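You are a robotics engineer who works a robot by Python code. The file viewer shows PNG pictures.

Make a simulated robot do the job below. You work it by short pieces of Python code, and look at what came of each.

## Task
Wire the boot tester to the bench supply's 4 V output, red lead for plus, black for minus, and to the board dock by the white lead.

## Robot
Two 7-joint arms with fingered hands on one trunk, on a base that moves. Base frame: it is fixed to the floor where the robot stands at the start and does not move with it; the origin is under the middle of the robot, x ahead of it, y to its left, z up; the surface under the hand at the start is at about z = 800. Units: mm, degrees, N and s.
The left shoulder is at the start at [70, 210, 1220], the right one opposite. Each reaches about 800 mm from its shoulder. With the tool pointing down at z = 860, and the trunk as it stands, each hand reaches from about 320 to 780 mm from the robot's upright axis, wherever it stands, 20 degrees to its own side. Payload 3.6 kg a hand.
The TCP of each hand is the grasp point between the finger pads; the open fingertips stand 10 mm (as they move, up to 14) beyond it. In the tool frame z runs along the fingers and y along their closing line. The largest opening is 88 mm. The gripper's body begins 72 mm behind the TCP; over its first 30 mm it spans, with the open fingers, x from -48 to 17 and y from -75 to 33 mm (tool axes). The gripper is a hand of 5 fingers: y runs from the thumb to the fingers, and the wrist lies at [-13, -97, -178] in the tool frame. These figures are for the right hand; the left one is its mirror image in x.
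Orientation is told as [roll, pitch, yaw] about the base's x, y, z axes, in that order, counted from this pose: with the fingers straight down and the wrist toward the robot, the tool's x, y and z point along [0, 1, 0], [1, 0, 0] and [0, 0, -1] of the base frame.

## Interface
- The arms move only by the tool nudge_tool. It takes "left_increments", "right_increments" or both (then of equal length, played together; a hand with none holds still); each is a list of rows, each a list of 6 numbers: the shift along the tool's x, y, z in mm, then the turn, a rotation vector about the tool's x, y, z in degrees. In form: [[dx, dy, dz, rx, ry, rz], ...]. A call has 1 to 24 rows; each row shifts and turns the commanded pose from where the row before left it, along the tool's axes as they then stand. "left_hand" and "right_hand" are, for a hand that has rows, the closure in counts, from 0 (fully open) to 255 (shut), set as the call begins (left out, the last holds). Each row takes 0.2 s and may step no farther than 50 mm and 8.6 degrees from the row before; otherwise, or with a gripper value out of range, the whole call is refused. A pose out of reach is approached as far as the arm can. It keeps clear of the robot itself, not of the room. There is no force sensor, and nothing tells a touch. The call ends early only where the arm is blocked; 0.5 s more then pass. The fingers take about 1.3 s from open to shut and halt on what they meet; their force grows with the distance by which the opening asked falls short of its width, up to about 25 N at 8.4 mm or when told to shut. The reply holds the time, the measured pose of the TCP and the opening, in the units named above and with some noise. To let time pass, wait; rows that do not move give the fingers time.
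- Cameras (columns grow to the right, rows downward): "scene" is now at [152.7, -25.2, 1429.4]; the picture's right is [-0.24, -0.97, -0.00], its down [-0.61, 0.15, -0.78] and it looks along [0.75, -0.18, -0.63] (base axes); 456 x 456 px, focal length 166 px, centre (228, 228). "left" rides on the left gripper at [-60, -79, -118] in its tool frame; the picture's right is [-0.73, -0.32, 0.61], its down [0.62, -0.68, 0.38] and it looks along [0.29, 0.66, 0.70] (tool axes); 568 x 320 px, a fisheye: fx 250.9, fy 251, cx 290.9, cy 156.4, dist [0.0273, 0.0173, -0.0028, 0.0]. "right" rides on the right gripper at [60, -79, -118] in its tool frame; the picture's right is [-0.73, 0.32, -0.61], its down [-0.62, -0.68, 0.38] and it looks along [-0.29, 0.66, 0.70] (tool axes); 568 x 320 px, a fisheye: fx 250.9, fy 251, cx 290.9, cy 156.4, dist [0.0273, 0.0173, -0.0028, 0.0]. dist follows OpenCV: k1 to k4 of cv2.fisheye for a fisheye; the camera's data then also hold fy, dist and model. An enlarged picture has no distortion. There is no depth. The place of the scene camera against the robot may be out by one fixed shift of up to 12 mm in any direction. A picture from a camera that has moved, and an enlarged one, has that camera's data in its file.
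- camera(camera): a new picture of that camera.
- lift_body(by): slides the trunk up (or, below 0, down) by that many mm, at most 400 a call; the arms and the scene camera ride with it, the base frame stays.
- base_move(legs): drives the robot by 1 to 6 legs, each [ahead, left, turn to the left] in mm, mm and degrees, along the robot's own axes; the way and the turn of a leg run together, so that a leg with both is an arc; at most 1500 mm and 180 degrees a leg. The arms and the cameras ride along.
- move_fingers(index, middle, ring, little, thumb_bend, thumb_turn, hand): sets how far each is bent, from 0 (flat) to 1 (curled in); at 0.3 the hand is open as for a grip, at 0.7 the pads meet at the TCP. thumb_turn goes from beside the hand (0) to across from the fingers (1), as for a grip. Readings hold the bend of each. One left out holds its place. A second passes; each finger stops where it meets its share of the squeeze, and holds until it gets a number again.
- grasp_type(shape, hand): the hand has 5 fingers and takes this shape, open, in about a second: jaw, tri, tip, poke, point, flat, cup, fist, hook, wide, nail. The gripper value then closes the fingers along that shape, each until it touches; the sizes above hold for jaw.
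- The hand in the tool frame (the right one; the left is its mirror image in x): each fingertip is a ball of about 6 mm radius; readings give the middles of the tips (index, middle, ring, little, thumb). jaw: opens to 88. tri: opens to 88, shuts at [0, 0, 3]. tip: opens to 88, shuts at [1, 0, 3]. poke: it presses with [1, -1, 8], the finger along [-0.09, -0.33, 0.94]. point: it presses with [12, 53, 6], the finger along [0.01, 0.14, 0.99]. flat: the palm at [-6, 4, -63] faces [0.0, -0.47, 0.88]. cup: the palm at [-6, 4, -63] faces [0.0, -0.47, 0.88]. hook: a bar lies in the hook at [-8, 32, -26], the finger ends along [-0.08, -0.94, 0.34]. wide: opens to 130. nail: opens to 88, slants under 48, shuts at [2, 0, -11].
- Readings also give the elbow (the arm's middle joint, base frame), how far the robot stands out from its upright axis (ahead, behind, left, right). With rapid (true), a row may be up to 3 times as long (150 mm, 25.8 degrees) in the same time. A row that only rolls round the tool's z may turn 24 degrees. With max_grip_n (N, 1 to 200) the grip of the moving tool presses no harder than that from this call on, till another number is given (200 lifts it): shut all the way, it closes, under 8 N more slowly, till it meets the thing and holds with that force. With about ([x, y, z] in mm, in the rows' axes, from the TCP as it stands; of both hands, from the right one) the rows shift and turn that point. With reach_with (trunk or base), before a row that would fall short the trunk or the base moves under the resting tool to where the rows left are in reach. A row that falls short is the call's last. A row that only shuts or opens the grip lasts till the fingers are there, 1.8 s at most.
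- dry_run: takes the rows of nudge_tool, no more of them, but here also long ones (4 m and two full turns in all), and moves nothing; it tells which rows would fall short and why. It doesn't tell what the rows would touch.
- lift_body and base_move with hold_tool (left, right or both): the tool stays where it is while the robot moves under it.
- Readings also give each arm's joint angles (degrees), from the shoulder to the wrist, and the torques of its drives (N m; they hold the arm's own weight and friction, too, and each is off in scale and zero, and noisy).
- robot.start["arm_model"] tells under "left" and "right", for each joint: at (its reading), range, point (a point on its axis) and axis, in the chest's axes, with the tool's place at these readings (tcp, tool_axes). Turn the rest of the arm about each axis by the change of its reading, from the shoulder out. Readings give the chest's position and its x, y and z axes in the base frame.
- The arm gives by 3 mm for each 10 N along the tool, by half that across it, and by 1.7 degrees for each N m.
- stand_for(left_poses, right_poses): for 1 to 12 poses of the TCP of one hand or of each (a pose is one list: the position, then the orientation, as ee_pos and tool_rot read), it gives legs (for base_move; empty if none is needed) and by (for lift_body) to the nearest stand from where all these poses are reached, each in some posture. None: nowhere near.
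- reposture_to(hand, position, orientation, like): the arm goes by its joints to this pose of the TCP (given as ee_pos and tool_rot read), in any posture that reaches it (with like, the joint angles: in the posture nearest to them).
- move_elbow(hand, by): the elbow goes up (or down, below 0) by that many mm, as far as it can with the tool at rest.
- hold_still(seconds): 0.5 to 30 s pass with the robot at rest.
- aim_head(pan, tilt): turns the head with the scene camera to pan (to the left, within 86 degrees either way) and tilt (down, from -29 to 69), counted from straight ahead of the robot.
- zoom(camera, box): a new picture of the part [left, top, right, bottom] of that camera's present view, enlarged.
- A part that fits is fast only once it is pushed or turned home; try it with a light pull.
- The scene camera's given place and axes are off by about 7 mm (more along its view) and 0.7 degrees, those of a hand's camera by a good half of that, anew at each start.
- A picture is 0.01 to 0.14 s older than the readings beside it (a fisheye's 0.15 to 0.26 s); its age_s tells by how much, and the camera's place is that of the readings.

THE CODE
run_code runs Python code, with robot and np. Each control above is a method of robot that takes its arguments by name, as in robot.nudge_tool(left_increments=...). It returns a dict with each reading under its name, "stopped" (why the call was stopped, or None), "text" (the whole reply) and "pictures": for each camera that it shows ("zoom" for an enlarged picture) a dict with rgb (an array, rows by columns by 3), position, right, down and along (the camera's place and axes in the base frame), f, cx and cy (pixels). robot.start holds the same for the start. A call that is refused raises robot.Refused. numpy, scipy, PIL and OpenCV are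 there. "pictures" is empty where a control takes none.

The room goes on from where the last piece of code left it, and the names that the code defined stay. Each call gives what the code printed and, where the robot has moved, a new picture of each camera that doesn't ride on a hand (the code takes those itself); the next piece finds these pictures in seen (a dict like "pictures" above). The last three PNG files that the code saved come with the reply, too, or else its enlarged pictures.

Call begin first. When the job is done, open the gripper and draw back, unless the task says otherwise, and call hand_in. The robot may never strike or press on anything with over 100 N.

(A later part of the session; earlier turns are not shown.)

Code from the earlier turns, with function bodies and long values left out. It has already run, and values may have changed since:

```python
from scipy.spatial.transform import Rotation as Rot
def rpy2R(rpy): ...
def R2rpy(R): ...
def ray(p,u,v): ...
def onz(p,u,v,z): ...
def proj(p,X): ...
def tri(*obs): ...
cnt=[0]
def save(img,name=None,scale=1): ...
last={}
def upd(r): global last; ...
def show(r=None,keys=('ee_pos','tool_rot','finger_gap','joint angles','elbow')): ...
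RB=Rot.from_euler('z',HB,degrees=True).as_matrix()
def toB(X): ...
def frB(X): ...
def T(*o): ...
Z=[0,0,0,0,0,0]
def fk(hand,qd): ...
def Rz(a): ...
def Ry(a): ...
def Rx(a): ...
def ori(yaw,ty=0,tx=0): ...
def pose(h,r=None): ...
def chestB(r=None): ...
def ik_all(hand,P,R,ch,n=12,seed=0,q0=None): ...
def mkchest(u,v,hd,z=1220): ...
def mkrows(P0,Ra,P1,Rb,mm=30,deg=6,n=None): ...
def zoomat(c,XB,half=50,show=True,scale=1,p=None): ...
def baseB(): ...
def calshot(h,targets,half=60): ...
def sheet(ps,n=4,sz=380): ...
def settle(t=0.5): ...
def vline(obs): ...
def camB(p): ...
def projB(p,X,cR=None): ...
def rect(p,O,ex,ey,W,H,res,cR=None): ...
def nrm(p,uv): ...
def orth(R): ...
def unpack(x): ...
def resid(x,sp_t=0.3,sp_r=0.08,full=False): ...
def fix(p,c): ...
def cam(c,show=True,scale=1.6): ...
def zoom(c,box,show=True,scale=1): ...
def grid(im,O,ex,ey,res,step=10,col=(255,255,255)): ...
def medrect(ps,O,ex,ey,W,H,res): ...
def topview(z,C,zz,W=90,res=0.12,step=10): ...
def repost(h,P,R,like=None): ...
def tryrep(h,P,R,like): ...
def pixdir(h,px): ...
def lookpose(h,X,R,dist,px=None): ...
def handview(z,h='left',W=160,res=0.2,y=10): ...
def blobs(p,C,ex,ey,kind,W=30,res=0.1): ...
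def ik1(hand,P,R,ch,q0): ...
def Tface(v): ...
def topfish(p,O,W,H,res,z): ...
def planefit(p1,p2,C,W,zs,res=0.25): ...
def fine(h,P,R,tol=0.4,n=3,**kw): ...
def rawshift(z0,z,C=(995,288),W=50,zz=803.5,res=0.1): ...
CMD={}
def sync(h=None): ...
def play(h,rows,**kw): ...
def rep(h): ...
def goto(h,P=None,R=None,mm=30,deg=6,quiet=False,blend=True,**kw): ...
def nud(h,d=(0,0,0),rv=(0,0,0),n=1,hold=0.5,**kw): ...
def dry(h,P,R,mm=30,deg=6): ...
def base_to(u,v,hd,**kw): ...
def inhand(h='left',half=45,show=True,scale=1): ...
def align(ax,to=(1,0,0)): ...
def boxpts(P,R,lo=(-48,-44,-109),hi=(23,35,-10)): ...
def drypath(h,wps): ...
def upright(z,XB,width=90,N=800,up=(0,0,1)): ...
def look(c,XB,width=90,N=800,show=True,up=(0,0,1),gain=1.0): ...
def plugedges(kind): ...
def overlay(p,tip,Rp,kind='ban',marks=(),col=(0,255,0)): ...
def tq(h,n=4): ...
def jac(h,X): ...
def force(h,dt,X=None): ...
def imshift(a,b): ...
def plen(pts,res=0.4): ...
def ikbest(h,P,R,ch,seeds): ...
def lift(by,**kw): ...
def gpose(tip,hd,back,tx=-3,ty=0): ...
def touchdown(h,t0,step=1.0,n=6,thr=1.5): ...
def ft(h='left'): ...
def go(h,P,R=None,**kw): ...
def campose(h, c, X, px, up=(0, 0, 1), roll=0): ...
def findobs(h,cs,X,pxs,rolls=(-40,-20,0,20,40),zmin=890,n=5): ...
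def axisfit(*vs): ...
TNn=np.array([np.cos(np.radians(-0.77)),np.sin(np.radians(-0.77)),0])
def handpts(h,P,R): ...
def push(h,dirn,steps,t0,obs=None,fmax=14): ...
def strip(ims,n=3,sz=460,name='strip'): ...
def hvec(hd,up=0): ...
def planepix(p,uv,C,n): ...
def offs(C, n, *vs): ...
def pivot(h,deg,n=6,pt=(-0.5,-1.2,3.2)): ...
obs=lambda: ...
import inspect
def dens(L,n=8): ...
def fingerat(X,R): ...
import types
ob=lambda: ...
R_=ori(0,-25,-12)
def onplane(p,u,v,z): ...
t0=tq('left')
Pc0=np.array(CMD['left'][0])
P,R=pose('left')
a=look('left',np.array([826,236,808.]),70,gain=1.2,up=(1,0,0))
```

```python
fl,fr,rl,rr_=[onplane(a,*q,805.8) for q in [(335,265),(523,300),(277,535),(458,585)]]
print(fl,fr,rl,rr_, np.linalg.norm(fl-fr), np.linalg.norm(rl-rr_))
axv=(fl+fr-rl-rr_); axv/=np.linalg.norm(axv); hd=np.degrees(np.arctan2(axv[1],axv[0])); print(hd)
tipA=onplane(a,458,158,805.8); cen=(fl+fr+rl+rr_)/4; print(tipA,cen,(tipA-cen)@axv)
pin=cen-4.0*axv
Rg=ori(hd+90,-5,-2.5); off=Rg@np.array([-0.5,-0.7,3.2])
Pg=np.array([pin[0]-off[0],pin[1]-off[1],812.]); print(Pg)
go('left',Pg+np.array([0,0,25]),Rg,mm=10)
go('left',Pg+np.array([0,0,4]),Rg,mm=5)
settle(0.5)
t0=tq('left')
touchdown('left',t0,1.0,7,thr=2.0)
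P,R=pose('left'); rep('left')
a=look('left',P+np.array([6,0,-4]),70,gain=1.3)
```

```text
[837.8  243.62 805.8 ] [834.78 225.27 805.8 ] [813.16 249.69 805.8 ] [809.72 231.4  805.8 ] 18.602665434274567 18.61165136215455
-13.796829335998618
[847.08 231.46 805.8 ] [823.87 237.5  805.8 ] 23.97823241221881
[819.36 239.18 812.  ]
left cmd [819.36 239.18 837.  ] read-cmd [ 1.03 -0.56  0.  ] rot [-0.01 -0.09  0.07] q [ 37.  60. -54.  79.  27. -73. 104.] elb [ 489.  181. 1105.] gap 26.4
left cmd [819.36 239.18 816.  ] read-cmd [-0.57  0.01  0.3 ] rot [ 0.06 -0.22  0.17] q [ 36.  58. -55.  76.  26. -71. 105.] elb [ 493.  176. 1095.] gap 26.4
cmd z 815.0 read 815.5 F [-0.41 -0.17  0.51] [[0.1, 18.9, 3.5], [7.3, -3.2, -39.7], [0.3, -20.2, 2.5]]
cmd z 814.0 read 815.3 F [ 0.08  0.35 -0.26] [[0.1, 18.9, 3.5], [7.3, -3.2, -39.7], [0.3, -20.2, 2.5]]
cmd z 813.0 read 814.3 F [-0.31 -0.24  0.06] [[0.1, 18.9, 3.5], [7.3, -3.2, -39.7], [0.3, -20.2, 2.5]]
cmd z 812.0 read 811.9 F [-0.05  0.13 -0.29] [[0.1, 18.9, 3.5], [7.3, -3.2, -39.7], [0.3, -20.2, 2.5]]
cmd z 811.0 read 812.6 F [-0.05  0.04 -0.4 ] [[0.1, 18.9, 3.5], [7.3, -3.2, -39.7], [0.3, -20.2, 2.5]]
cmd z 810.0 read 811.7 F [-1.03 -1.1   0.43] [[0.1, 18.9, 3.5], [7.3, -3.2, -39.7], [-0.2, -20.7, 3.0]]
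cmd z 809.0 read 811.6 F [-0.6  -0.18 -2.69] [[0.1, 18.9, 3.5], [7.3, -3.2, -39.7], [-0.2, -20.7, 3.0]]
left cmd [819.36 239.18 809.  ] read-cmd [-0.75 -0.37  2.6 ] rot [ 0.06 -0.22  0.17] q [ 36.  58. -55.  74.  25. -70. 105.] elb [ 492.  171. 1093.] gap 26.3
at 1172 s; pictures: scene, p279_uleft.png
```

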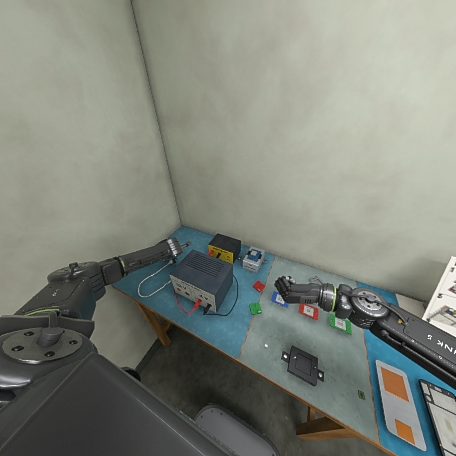

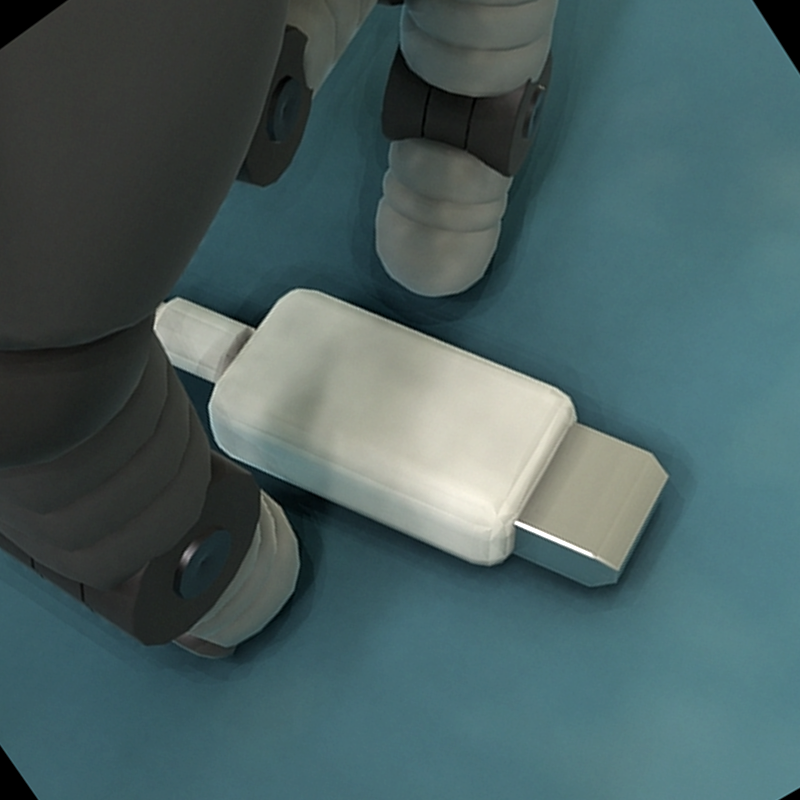

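```python
play('left',[Z]*6,left_hand=255,max_grip_n=6)
settle(0.5); print(ft())
a1=look('left',P+np.array([6,0,-4]),70,gain=1.3,show=False)
play('left',[Z]*3,left_hand=255,max_grip_n=16)
settle(0.5); print(ft())
a2=look('left',P+np.array([6,0,-4]),70,gain=1.3,show=False)
go('left',Pg+np.array([0,0,8]),Rg,mm=3)
settle(0.5); print(ft())
P,R=pose('left')
a3=look('left',P+np.array([6,0,-4]),70,gain=1.3,show=False)
strip([a1['rgb'],a2['rgb'],a3['rgb']],n=2,sz=560)
```

```text
([[-1.4, 10.7, 4.4], [7.6, -2.4, -49.0], [0.0, -15.1, 2.6]], 10.4)
([[-1.6, 8.1, 3.2], [7.6, -2.4, -49.0], [-0.7, -14.0, 2.4]], 8.7)
left cmd [819.36 239.18 820.  ] read-cmd [-0.02 -0.32 -0.2 ] rot [ 0.06 -0.22  0.07] q [ 36.  59. -54.  76.  26. -71. 105.] elb [ 491.  175. 1094.] gap 8.7
([[-1.6, 8.1, 3.2], [7.6, -2.4, -49.0], [-0.7, -13.9, 3.4]], 8.7)
at 1178 s; pictures: scene, p280_strip.png
```

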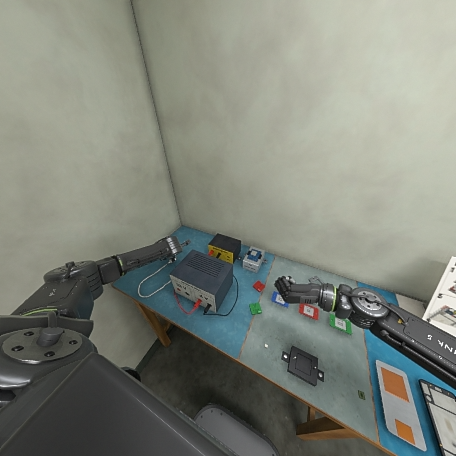

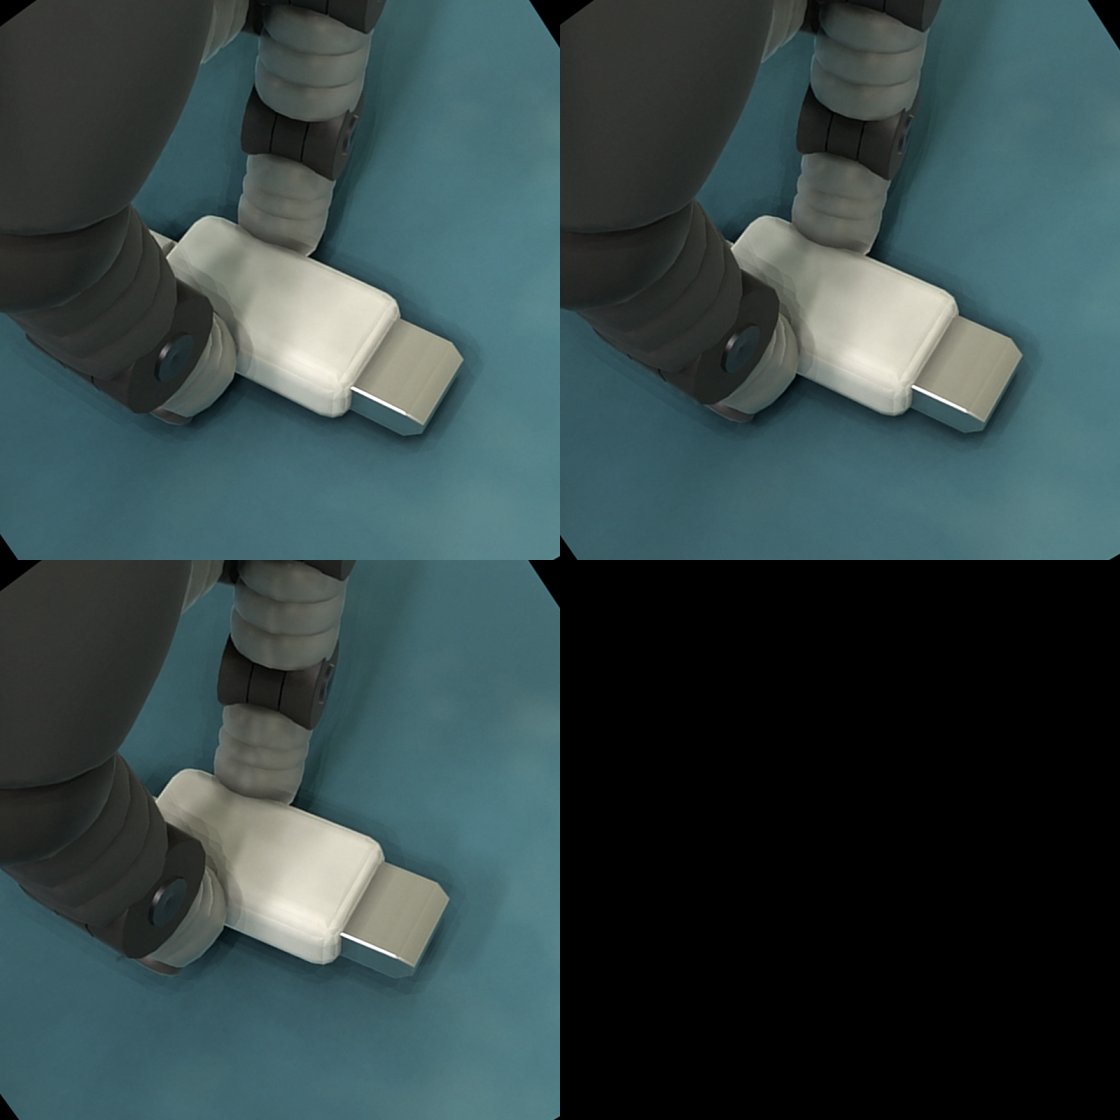

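```python
go('left',np.array([835,232,848.]),ori(80,-5,-2.5),mm=6)
go('left',np.array([899,165,866.]),ori(89,-5,-2.5),mm=8)
settle(0.5); print(ft())
base_to(310,-400,0,hold_tool='left'); sync('left'); sync('right'); rep('left'); rep('right')
Xs=np.array([905,160,862.])
Pc,Rc=campose('right',np.array([898,-330,960.]),Xs,(200,130),roll=-110)
go('right',Pc,Rc,mm=25)
settle(0.5)
P,R=pose('left')
a=look('left',P+np.array([6,0,-4]),80,gain=1.3); b=look('right',P+np.array([0,0,-4]),100,gain=1.2)
z=zoomat('scene',np.array([790,170,830.]),45)
```

```text
left cmd [835. 232. 848.] read-cmd [ 0.05 -0.61  0.2 ] rot [-0.05  0.22 -0.21] q [ 40.  57. -53.  76.  26. -78. 104.] elb [ 506.  169. 1097.] gap 8.7
left cmd [899. 165. 866.] read-cmd [-1.47 -1.63 -0.1 ] rot [ 0.01  0.1  -0.21] q [ 69.  44. -91.  61.  44. -81. 120.] elb [ 598.  115. 1144.] gap 8.7
([[-1.6, 8.1, 3.2], [7.6, -2.4, -49.0], [0.1, -14.2, 3.3]], 8.7)
base (array([ 309.98, -400.19]), 0.3000000000000007) L [900.21 162.77 864.4 ] R [ 777.56 -374.4  1029.7 ] [656.0, 267.0, 597.0, 478.0]
left cmd [900.21 162.77 864.4 ] read-cmd [0. 0. 0.] rot [0. 0. 0.] q [ 67.  45. -87.  40.  46. -66. 103.] elb [ 599.    4. 1140.] gap 8.7
right cmd [ 777.56 -374.4  1029.7 ] read-cmd [0. 0. 0.] rot [0. 0. 0.] q [ 60.  46. -82. 110. -34.  24.   0.] elb [ 585. -818. 1117.] gap 0.2
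right cmd [ 883.7  -180.93  996.58] read-cmd [ 0.91 -0.35  0.92] rot [ 0.13 -0.19  0.17] q [ 61.  -0. -76.  50. -36.  42. -18.] elb [ 653. -582. 1088.] gap 0.2
at 1190 s; pictures: scene, p281_uleft.png, p282_uright.png, p283_zscene.png
```

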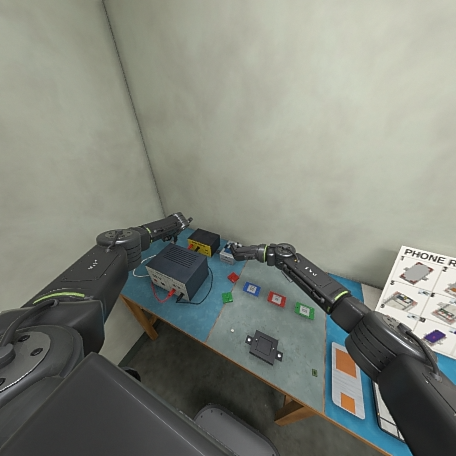

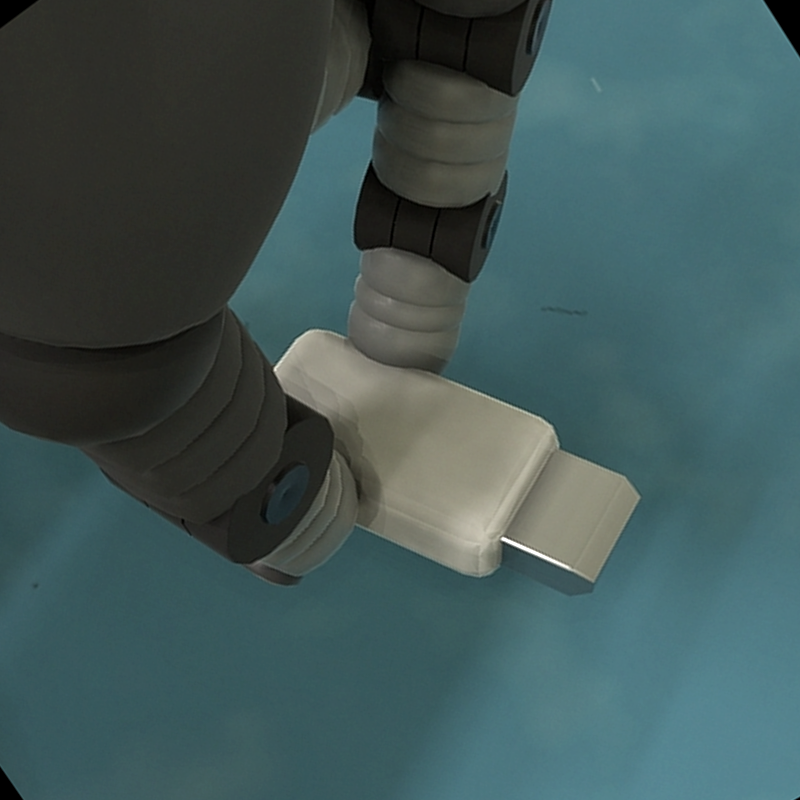

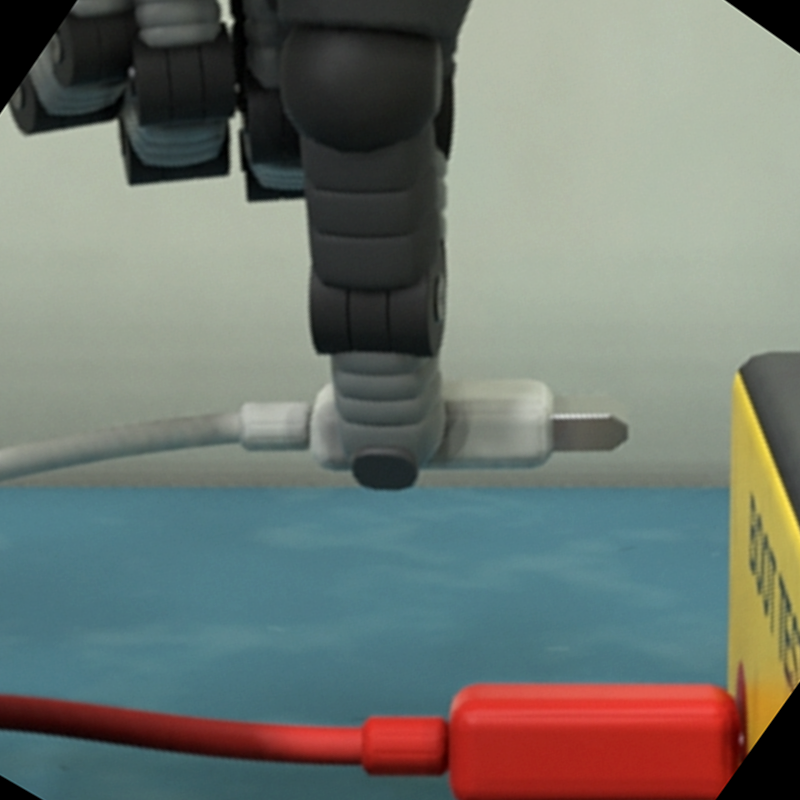

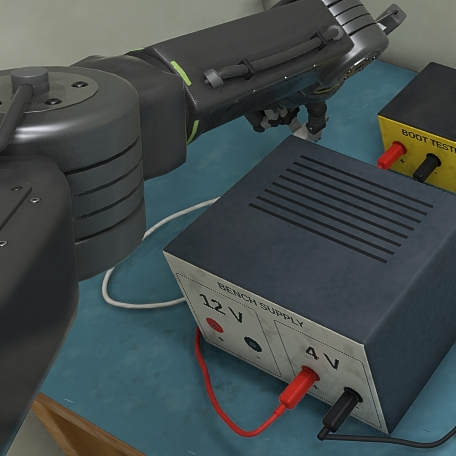

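```python
SU=np.array([934.9,-17.3,841.8])
Xs=SU+np.array([-10,0,0])
obsL=campose('right',np.array([895,-405,945.]),Xs,(200,130),roll=-110)
obsH=campose('right',np.array([880,-415,1130.]),Xs,(200,130),roll=-90)
go('right',obsL[0],obsL[1],mm=25)
R_=ori(89,-5,-2.5)
go('left',np.array([900,80,868.]),R_,mm=8)
base_to(310,-460,0,hold_tool='both'); sync('left'); sync('right')
P,R=pose('left'); print(ft())
b0=look('right',P+np.array([-10,0,-10]),130,gain=1.2,show=False)
go('left',np.array([900,20,866.]),R_,mm=6)
go('left',np.array([899.5,-16,864.]),R_,mm=6)
settle(0.5); print(ft())
P,R=pose('left')
a=look('left',P+np.array([6,0,-4]),100,gain=1.3); b=look('right',P+np.array([-10,0,-10]),130,gain=1.2)
z=zoomat('scene',np.array([790,130,830.]),45)
```

```text
right cmd [ 890.21 -253.35  972.28] read-cmd [0.39 1.5  0.62] rot [ 0.15 -0.09  0.24] q [ 60.  12. -78.  63. -38.  38. -14.] elb [ 648. -650. 1080.] gap 0.2
left cmd [900.  80. 868.] read-cmd [ 0.22 -0.08  1.1 ] rot [-0.09  0.11  0.09] q [ 68.  46. -88.  58.  44. -78. 115.] elb [ 596.    7. 1143.] gap 8.7
base (array([ 309.77, -461.01]), 0.10000000000000142) L [901.13  81.76 868.4 ] R [ 890.9  -252.38  971.6 ] [658.0, 267.0, 575.0, 267.0]
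([[-1.6, 8.1, 3.2], [7.6, -2.4, -49.0], [-1.5, -13.7, 3.2]], 8.6)
left cmd [900.  20. 866.] read-cmd [ 0.62 -1.1   0.2 ] rot [-0.09  0.21  0.09] q [ 66.  46. -86.  58.  42. -79. 115.] elb [ 597.  -53. 1139.] gap 8.6
left cmd [899.5 -16.  864. ] read-cmd [-0.83 -0.74 -0.5 ] rot [-0.09  0.21  0.09] q [  74.   44. -101.   64.   50.  -79.  124.] elb [ 606.  -56. 1161.] gap 8.6
([[-1.6, 8.1, 3.2], [7.6, -2.4, -49.0], [0.8, -13.7, 3.2]], 8.6)
at 1201 s; pictures: scene, p284_uleft.png, p285_uright.png, p286_zscene.png
```

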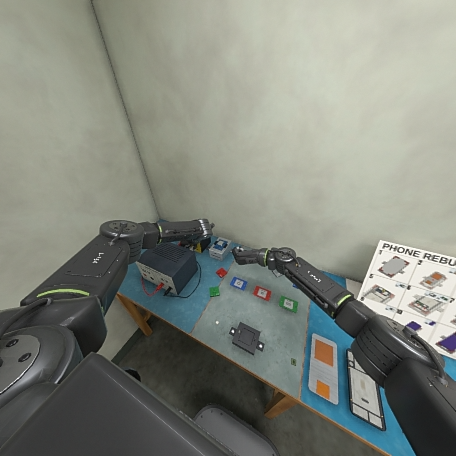

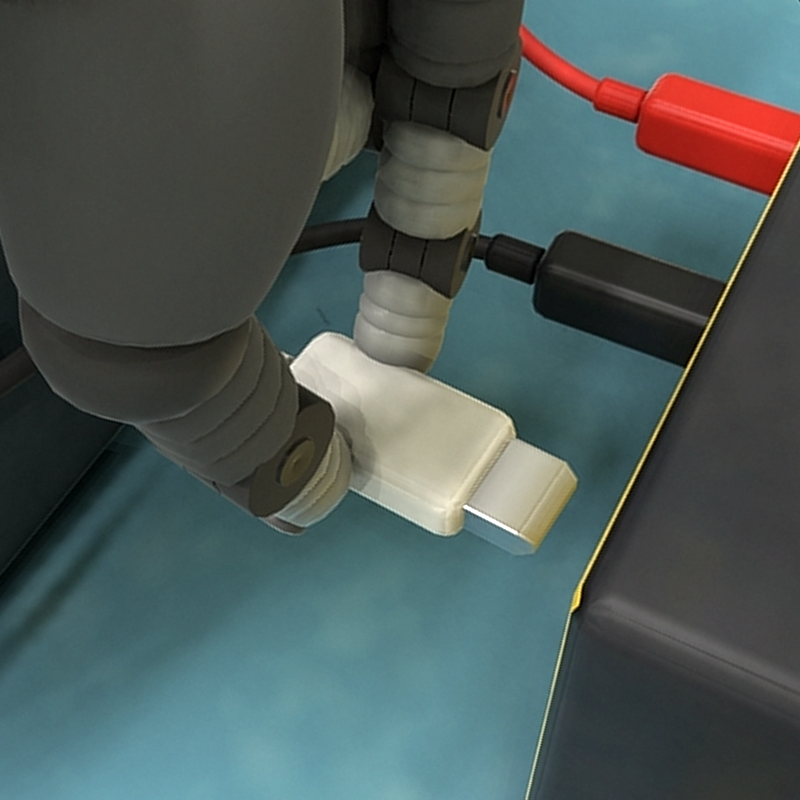

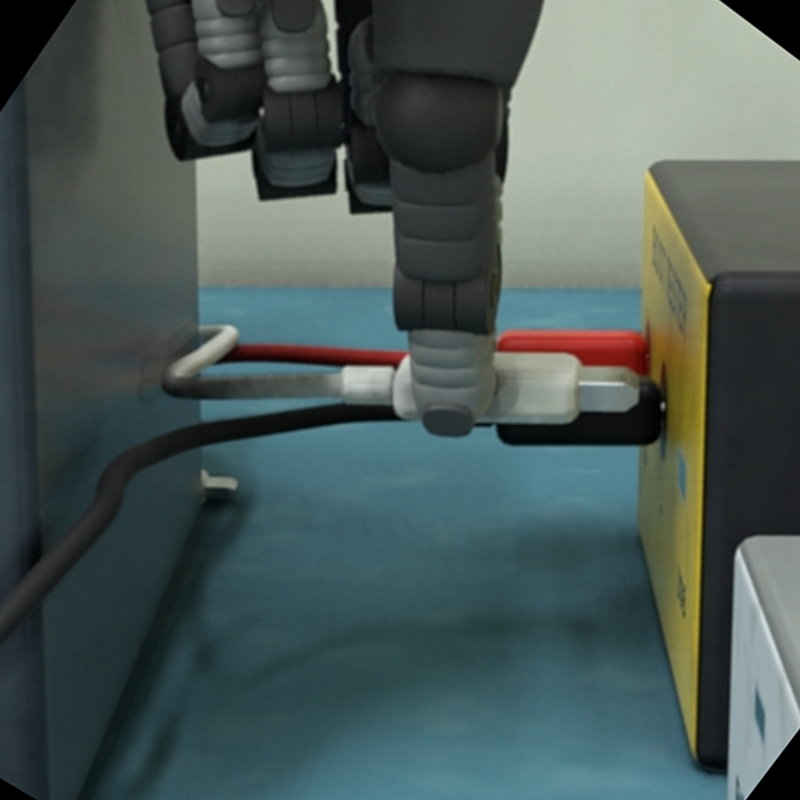

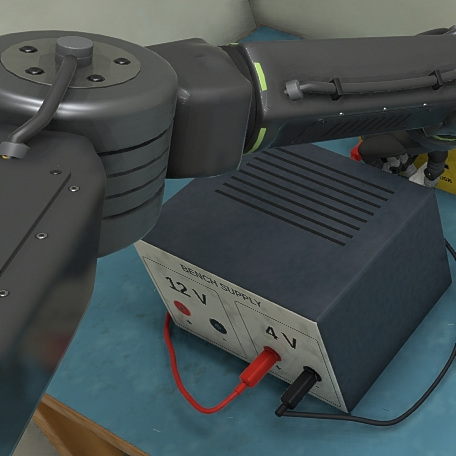

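```python
go('left',np.array([899.5,-14.5,847.]),R_,mm=4)
settle(0.7); print(ft())
a=look('left',SU+np.array([-14,0,0]),42,gain=1.3); b=look('right',SU+np.array([-12,0,0]),42,gain=1.2)
```

```text
left cmd [899.5 -14.5 847. ] read-cmd [-1.26  0.06  0.3 ] rot [ 0.11 -0.3   0.07] q [  76.   42. -109.   60.   54.  -74.  126.] elb [ 615.  -67. 1163.] gap 8.7
([[-1.6, 8.1, 3.2], [7.6, -2.4, -49.0], [-1.2, -13.3, 3.2]], 8.7)
at 1203 s; pictures: scene, p287_uleft.png, p288_uright.png
```

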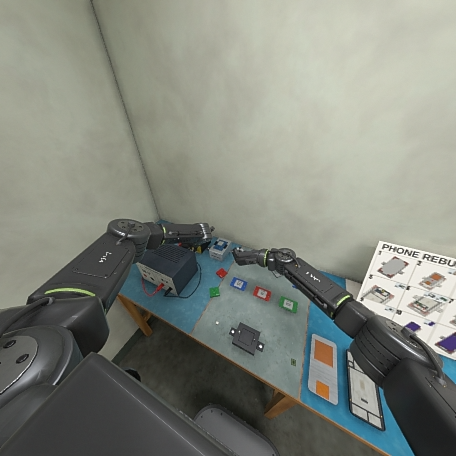

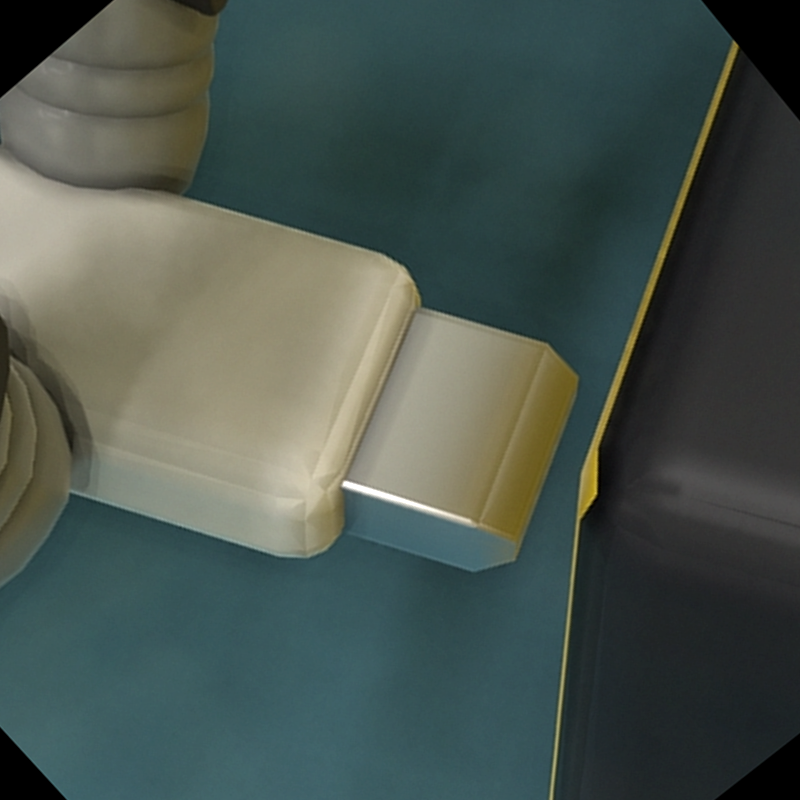

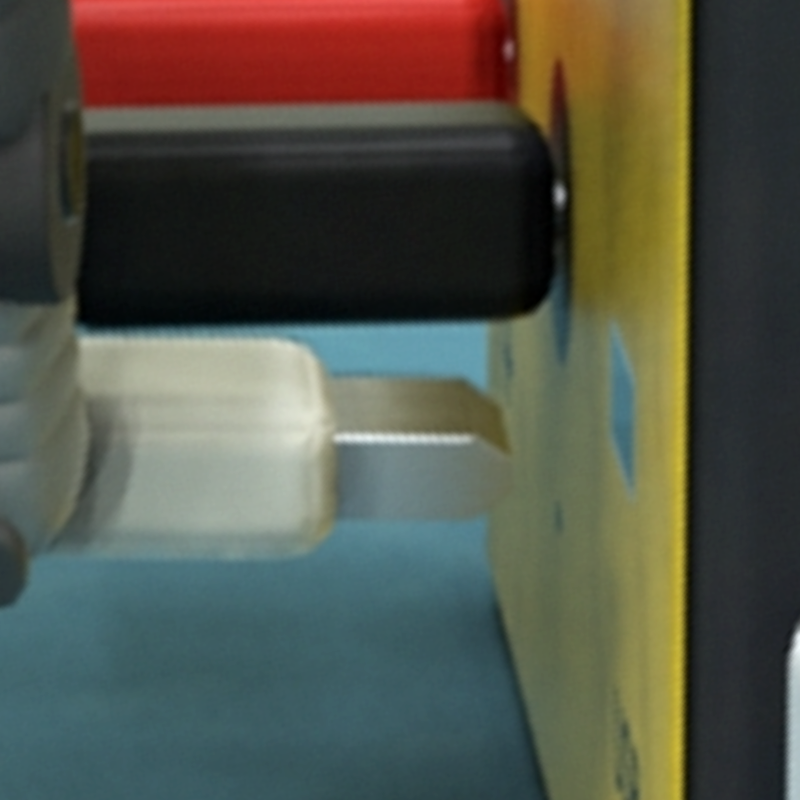

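```python
from scipy.optimize import least_squares
def projB(p,Xb):
    dd=frB(np.array(Xb,float))-np.array(p['position']); zc=dd@np.array(p['along'])
    return np.array([p['cx']+p['f']*(dd@np.array(p['right']))/zc, p['cy']+p['f']*(dd@np.array(p['down']))/zc])
def Rhpr(h_,p_,r_): return Rot.from_euler('ZYX',[h_,-p_,r_],degrees=True).as_matrix()
def shellfit(views,Wd,Hh,Lc,X0):
    # views: (pic,{name:px})
    def M(Lc): return {'A':(0,-Wd/2,Hh/2),'B':(Lc,-Wd/2,Hh/2),'C':(Lc,-Wd/2,-Hh/2),'D':(Lc,Wd/2,Hh/2),'E':(0,Wd/2,Hh/2),'F':(0,-Wd/2,-Hh/2)}
    def rs(xx):
        Rm=Rhpr(*xx[3:6]); out=[]
        for i,(p,dct) in enumerate(views):
            sh=xx[7+2*i:9+2*i]
            for k,px in dct.items(): out+=list(projB(p,xx[:3]+Rm@np.array(M(xx[6])[k]))+sh-np.array(px))
            out+=list(sh*0.05)
        return np.array(out)
    s=least_squares(rs,np.r_[X0,0,0,0,Lc,np.zeros(2*len(views))])
    print('front',np.round(s.x[:3],2),'hd,pitch,roll(left up)',np.round(s.x[3:6],1),'Lc',round(s.x[6],2),'rms',round(np.sqrt(np.mean(s.fun**2)),2),'shifts',np.round(s.x[7:]))
    return s.x
xs=shellfit([(a,{'A':(342,484),'B':(478,526),'C':(472,572),'D':(547,343),'E':(420,307),'F':(345,533)}),(b,{'A':(335,437),'B':(472,437),'C':(470,519),'D':(463,379),'F':(337,519)})],12,4.5,7.5,SU+np.array([-14,0,0]))
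print(projB(b,SU))
```

```text
front [920.1  -17.46 840.69] hd,pitch,roll(left up) [-1.9 -0.5  0.1] Lc 7.1 rms 1.15 shifts [ -2.   8. -15.  27.]
[627.5  395.92]
at 1203 s; pictures: none, as the robot has not moved
```

```python
Pc0,Rc0=CMD['left']; Pc0=np.array(Pc0)
R_=ori(90,-5.5,-2.5)
go('left',Pc0+np.array([2.5,-0.5,1.6]),R_,mm=2,deg=1)
settle(0.7)
b=look('right',SU+np.array([-6,0,0]),32,gain=1.2)
go('right',obsH[0],obsH[1],mm=25)
settle(0.7)
c=look('right',SU+np.array([-6,0,0]),32,gain=1.2)
```

```text
left cmd [902.  -15.  848.6] read-cmd [-0.81  0.38 -0.2 ] rot [ 0.21 -0.29 -0.35] q [  76.   42. -109.   60.   54.  -74.  127.] elb [ 619.  -72. 1160.] gap 8.6
Traceback (most recent call last):
  File "code46", line 13, in look
    u=upright(zoomat(c,XB,half,False,p=p),XB,width,N,up)
  File "code46", line 7, in upright
    uv,_=projB(z,X); uv=(uv-0.5).astype(np.float32)
         ~~~~~^^^^^
  File "code197", line 4, in projB
    dd=frB(np.array(Xb,float))-np.array(p['position']); zc=dd@np.array(p['along'])
       ~~~^^^^^^^^^^^^^^^^^^^^
  File "code6", line 5, in frB
    def frB(X): return RB@np.array(X,float)
                       ~~^~~~~~~~~~~~~~~~~~
ValueError: matmul: Input operand 1 has a mismatch in its core dimension 0, with gufunc signature (n?,k),(k,m?)->(n?,m?) (size 800 is different from 3)
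at 1205 s; pictures: scene, 2463_zoom.png
```

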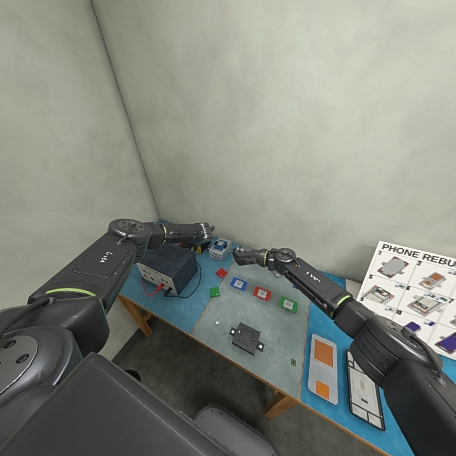

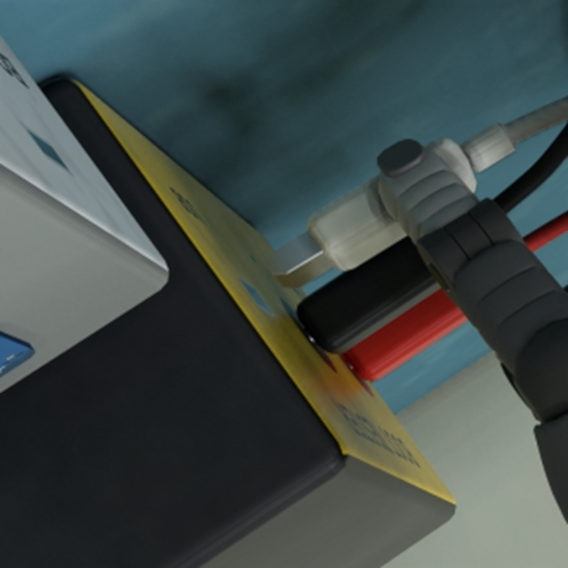

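```python
pjB=projB
fs={n:f for n,f in globals().items() if isinstance(f,types.FunctionType)}
print(sorted(fs))
def allnames(co):
    s=set(co.co_names)
    for k in co.co_consts:
        if isinstance(k,types.CodeType): s|=allnames(k)
    return s
for nm in ['projB','onplane','dens','Rhpr','fingerat']:
    print(nm,[n for n,f in fs.items() if nm in allnames(f.__code__)])
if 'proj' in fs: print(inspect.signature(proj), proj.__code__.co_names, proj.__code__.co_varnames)
```

```text
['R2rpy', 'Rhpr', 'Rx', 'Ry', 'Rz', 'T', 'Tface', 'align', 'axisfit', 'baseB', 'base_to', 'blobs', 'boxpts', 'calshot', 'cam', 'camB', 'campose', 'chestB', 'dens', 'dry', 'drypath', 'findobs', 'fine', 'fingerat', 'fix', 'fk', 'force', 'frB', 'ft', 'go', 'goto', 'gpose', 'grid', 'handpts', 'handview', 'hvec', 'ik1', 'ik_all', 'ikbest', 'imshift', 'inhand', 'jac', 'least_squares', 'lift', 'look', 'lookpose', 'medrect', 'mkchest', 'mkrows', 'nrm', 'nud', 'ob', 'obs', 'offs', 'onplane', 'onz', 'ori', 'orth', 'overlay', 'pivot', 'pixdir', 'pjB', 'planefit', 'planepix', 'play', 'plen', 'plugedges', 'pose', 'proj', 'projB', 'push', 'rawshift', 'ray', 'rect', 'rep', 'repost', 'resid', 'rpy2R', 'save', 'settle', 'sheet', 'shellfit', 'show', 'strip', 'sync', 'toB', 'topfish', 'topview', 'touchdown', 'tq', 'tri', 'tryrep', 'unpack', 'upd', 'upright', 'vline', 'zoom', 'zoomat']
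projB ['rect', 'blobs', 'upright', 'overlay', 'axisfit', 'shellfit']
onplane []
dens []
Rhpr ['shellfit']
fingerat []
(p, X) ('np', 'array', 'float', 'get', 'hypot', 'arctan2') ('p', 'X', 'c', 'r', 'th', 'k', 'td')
at 1205 s; pictures: none, as the robot has not moved
```

```python
def projB(p,X): return proj(p,np.array(X,float)@RB.T)
print(projB(b,SU), pjB(b,SU))
def shellfit(views,Wd,Hh,Lc,X0):
    def M(Lc): return {'A':(0,-Wd/2,Hh/2),'B':(Lc,-Wd/2,Hh/2),'C':(Lc,-Wd/2,-Hh/2),'D':(Lc,Wd/2,Hh/2),'E':(0,Wd/2,Hh/2),'F':(0,-Wd/2,-Hh/2)}
    def rs(xx):
        Rm=Rhpr(*xx[3:6]); out=[]
        for i,(p,dct) in enumerate(views):
            sh=xx[7+2*i:9+2*i]
            for k,px in dct.items(): out+=list(pjB(p,xx[:3]+Rm@np.array(M(xx[6])[k]))+sh-np.array(px))
            out+=list(sh*0.05)
        return np.array(out)
    s=least_squares(rs,np.r_[X0,0,0,0,Lc,np.zeros(2*len(views))])
    print('front',np.round(s.x[:3],2),'hd,pitch,roll(left up)',np.round(s.x[3:6],1),'Lc',round(s.x[6],2),'rms',round(np.sqrt(np.mean(s.fun**2)),2),'shifts',np.round(s.x[7:]))
    return s.x
b=look('right',SU+np.array([-6,0,0]),32,gain=1.2)
go('right',obsH[0],obsH[1],mm=25)
settle(0.7)
c=look('right',SU+np.array([-6,0,0]),32,gain=1.2)
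```

```text
[627.5  395.92] [627.5  395.92]
right cmd [ 903.78 -265.09 1103.07] read-cmd [-1.05 -0.07  1.73] rot [-0.09 -0.01  0.12] q [  97.    3. -103.   63.  -37.   35.   44.] elb [ 687. -659. 1263.] gap 0.2
at 1207 s; pictures: scene
```

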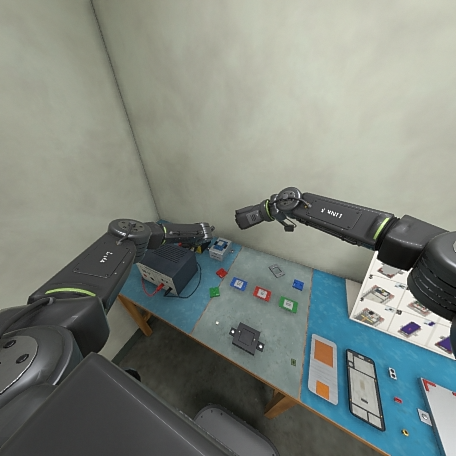

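```python
print(type(b),type(c))
def projB(p,X):
    Xb=np.array(X,float)@RB.T
    return proj(p,Xb),(Xb-np.array(p['position']))@np.array(p['along'])
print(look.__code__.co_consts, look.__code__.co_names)
c=look('right',SU+np.array([-6,0,0]),32,gain=1.2)
go('right',obsL[0],obsL[1],mm=25)
settle(0.7)
b=look('right',SU+np.array([-6,0,0]),32,gain=1.2)
print(type(b),type(c))
```

```text
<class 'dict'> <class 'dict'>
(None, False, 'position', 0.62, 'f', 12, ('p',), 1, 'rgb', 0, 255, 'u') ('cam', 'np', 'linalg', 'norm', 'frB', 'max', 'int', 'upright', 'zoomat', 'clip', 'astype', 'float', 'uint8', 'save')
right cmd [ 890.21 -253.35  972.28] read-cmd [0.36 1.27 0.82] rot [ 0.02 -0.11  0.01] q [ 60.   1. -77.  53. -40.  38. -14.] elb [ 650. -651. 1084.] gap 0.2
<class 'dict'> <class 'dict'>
at 1210 s; pictures: scene
```

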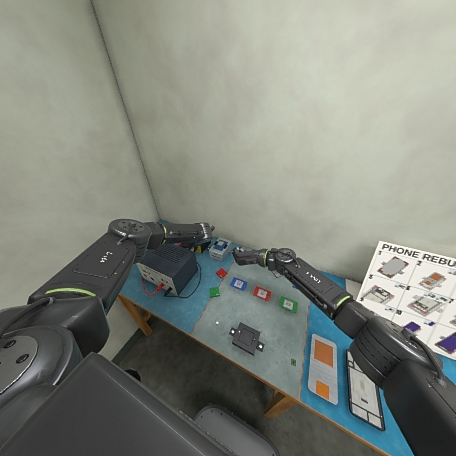

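```python
import os,glob
print(b.keys(), b['rgb'].shape, b['rgb'].mean(), c['rgb'].mean(), cnt)
print(os.getcwd(), sorted(glob.glob('*.png'),key=os.path.getmtime)[-6:])
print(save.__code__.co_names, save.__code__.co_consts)
print(save(b['rgb'],'b'))
```

```text
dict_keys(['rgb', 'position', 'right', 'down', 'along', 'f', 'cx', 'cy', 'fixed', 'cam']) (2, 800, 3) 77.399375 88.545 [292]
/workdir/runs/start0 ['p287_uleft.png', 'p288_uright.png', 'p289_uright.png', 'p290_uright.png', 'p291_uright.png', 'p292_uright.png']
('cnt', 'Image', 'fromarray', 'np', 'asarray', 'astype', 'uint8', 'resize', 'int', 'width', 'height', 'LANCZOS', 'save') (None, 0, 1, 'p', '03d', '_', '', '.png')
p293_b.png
at 1210 s; pictures: none, as the robot has not moved
```

```python
def projB(p,X):
    D=np.array(X,float)@RB.T-np.array(p['position'])
    xc=D@np.array(p['right']); yc=D@np.array(p['down']); zc=D@np.array(p['along'])
    if p.get('dist') is not None:
        r_=np.hypot(xc,yc)+1e-9; th=np.arctan2(r_,zc); k=p['dist']
        td=th*(1+k[0]*th**2+k[1]*th**4+k[2]*th**6+k[3]*th**8)
        return np.stack([p['cx']+p['f']*td*xc/r_, p['cy']+p.get('fy',p['f'])*td*yc/r_],-1),zc
    return np.stack([p['cx']+p['f']*xc/zc, p['cy']+p['f']*yc/zc],-1),zc
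pr=cam('right'); print(projB(pr,SU)[0],proj(pr,frB(SU)), projB(a,SU)[0],proj(a,frB(SU)))
for f_ in glob.glob('p29[0-3]*.png')+glob.glob('p289*.png'): os.remove(f_)
b=look('right',SU+np.array([-6,0,0]),32,gain=1.2)
go('right',obsH[0],obsH[1],mm=25)
settle(0.7)
c=look('right',SU+np.array([-6,0,0]),32,gain=1.2)
print(b['rgb'].shape)
```

```text
[195.44 136.01] [195.44 136.01] [658.39 467.44] [658.39 467.44]
right cmd [ 903.78 -265.09 1103.07] read-cmd [ 0.1  -1.45 -0.67] rot [-0.14 -0.23 -0.05] q [  96.    3. -102.   63.  -39.   35.   45.] elb [ 687. -658. 1256.] gap 0.2
(800, 800, 3)
at 1212 s; pictures: scene, p294_right.png, p295_uright.png, p296_uright.png
```

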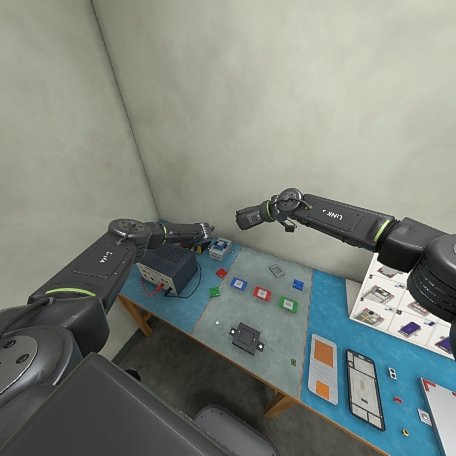

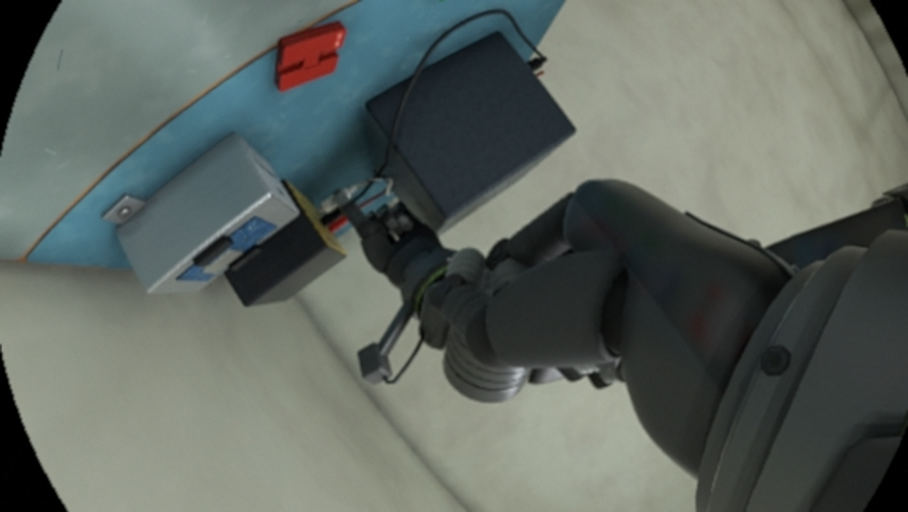

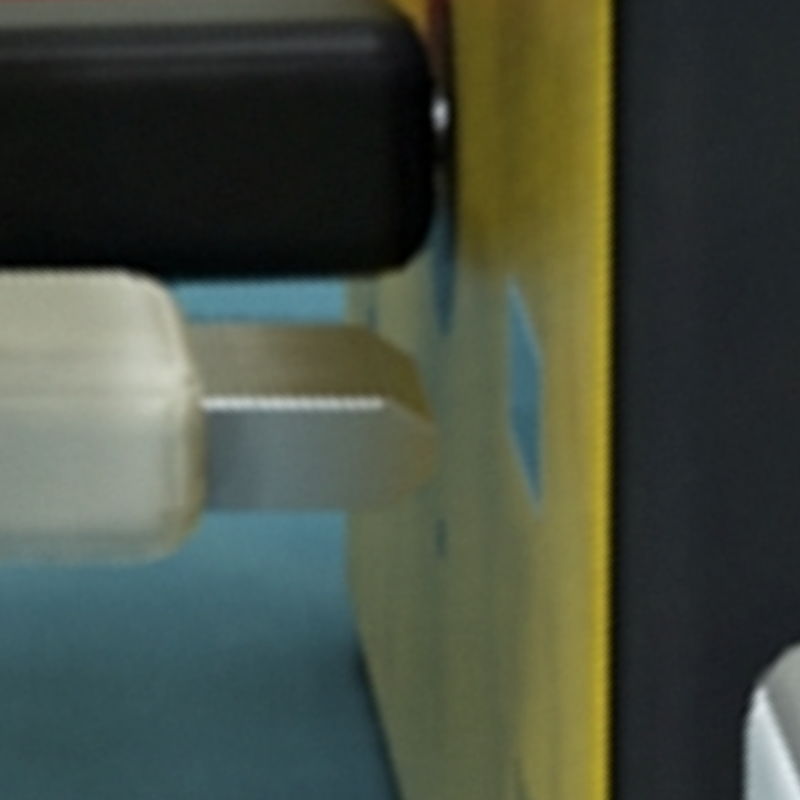

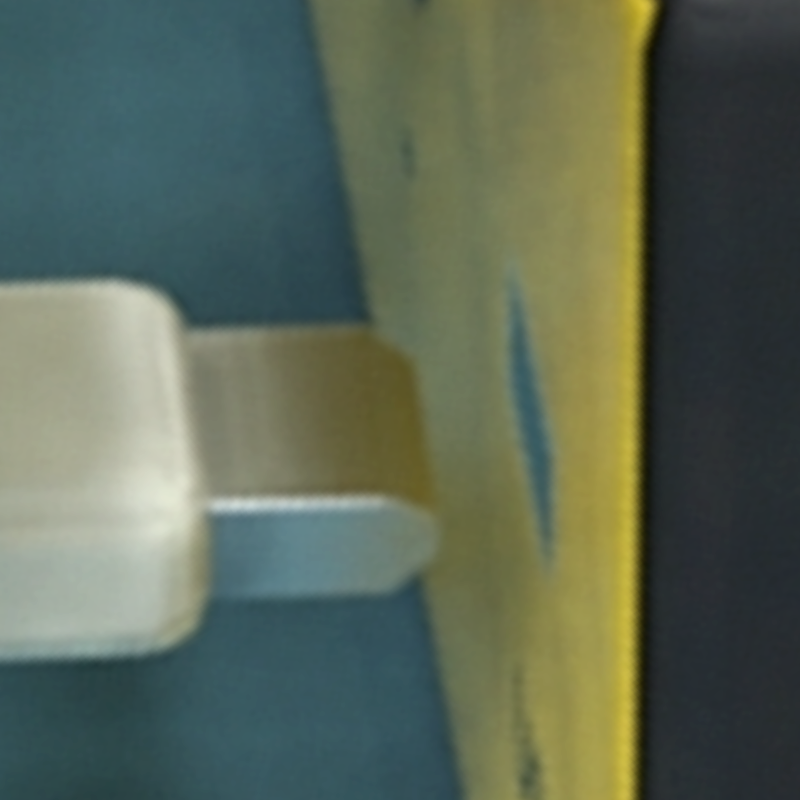

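```python
o=offs(SU,TNn,(b,(425,419),(526,396.5)),(c,(427,457),(532,420)))
nud('left',(2.0,-o[1],-o[2]))
settle(0.5)
c=look('right',SU+np.array([-6,0,0]),32,gain=1.2)
go('right',obsL[0],obsL[1],mm=25)
settle(0.7)
b=look('right',SU+np.array([-6,0,0]),32,gain=1.2)
```

```text
tip - socket [-4.31 -1.32 -0.5 ] res [-0.11  0.01  0.11 -0.01]
right cmd [ 890.21 -253.35  972.28] read-cmd [-0.71  1.3   0.12] rot [0.2  0.13 0.21] q [ 60.   1. -76.  52. -40.  38. -14.] elb [ 652. -647. 1082.] gap 0.2
at 1216 s; pictures: scene, p297_uright.png, p298_uright.png
```

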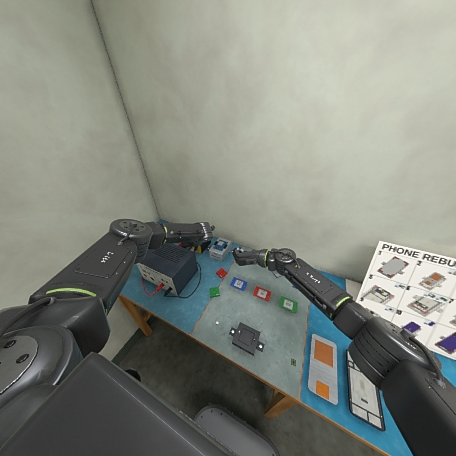

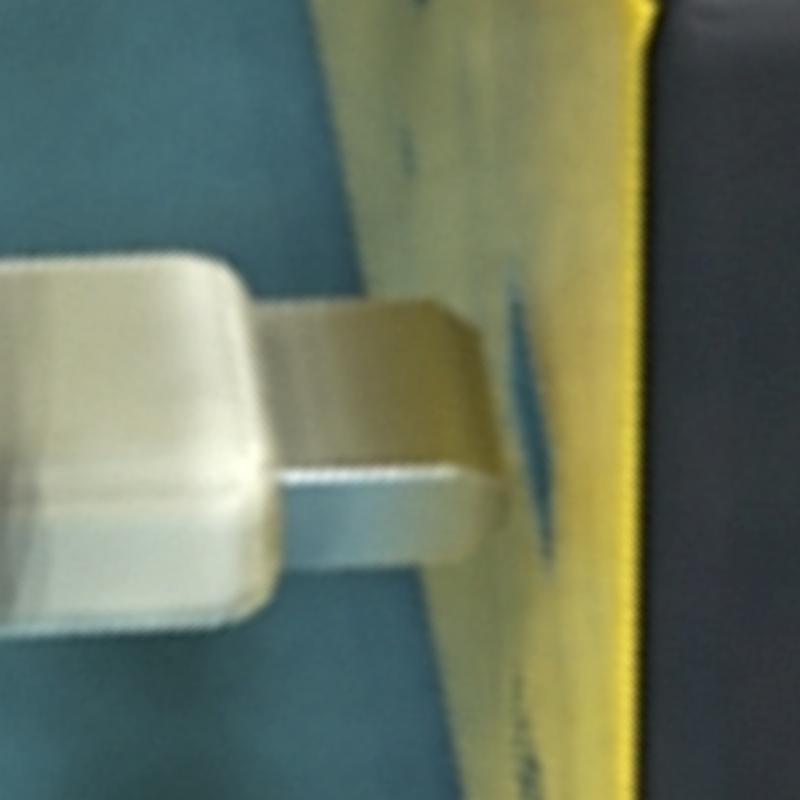

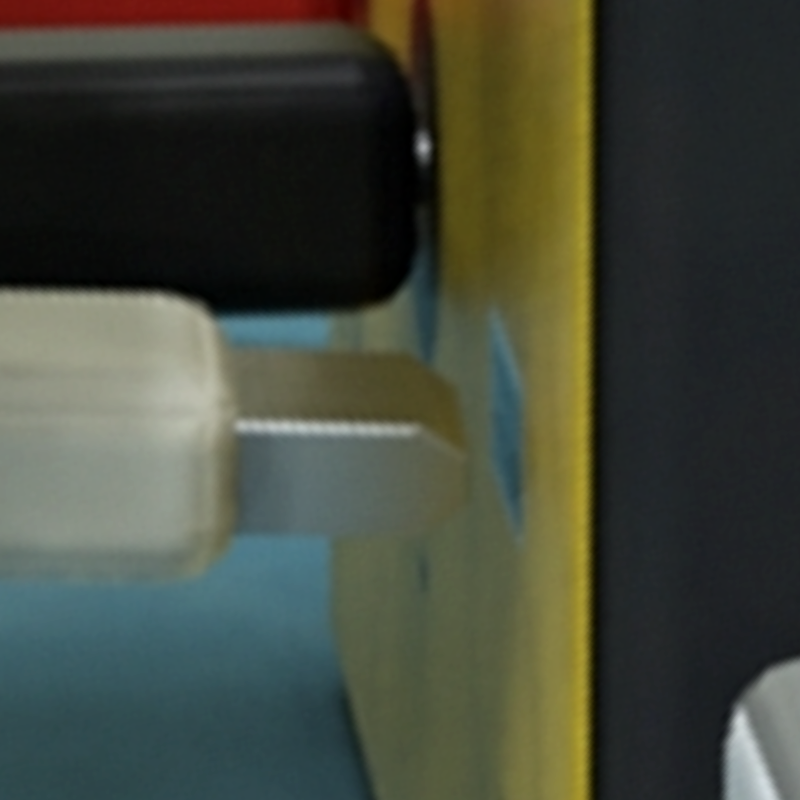

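```python
o=offs(SU,TNn,(b,(458,446),(508,425)),(c,(495,430),(532,420)))
nud('left',(0,-o[1],-o[2]))
t0=tq('left')
ob=lambda: look('right',SU+np.array([-12,0,2]),60,gain=1.2,show=False)
d=hvec(-0.77,0)
ims=push('left',d,[2,1.5,1.5,1.5,1.5,1.5],t0,ob,fmax=7)
strip(ims,n=3,sz=420)
```

```text
tip - socket [-1.63  0.97 -1.05] res [ 0.27 -0.02 -0.27  0.02]
cmd [906.   -14.68 850.15] read-cmd [ 0.32 -0.8  -0.75] F [ 0.44  0.37 -0.34] ([[-1.6, 8.1, 3.2], [7.6, -2.4, -49.0], [-1.1, -13.9, 3.4]], 8.6)
cmd [907.5  -14.7  850.15] read-cmd [-0.3  -0.56 -0.05] F [ 1.28  0.06 -0.15] ([[-1.6, 8.1, 3.2], [7.6, -2.4, -49.0], [-0.5, -13.5, 3.4]], 8.6)
cmd [909.   -14.72 850.15] read-cmd [-2.04 -1.06  0.15] F [ 1.63 -0.19  0.09] ([[-1.6, 8.1, 3.2], [7.6, -2.4, -49.0], [-0.1, -13.8, 2.6]], 8.6)
cmd [910.5  -14.74 850.15] read-cmd [-0.63  1.76  0.35] F [ 2.84 -0.11 -0.07] ([[-1.6, 8.1, 3.2], [7.6, -2.4, -49.0], [-0.1, -13.8, 2.6]], 8.6)
cmd [912.   -14.76 850.15] read-cmd [-2.45  0.91  0.95] F [ 4.75  0.61 -0.79] ([[-1.6, 8.1, 3.2], [7.6, -2.4, -49.0], [0.3, -14.4, 3.6]], 8.6)
cmd [913.5  -14.78 850.15] read-cmd [-2.79  1.26  1.15] F [ 6.74 -1.14 -0.02] ([[-1.6, 8.1, 3.2], [7.6, -2.4, -49.0], [0.3, -14.4, 3.6]], 8.6)
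at 1228 s; pictures: scene, p299_strip.png
```

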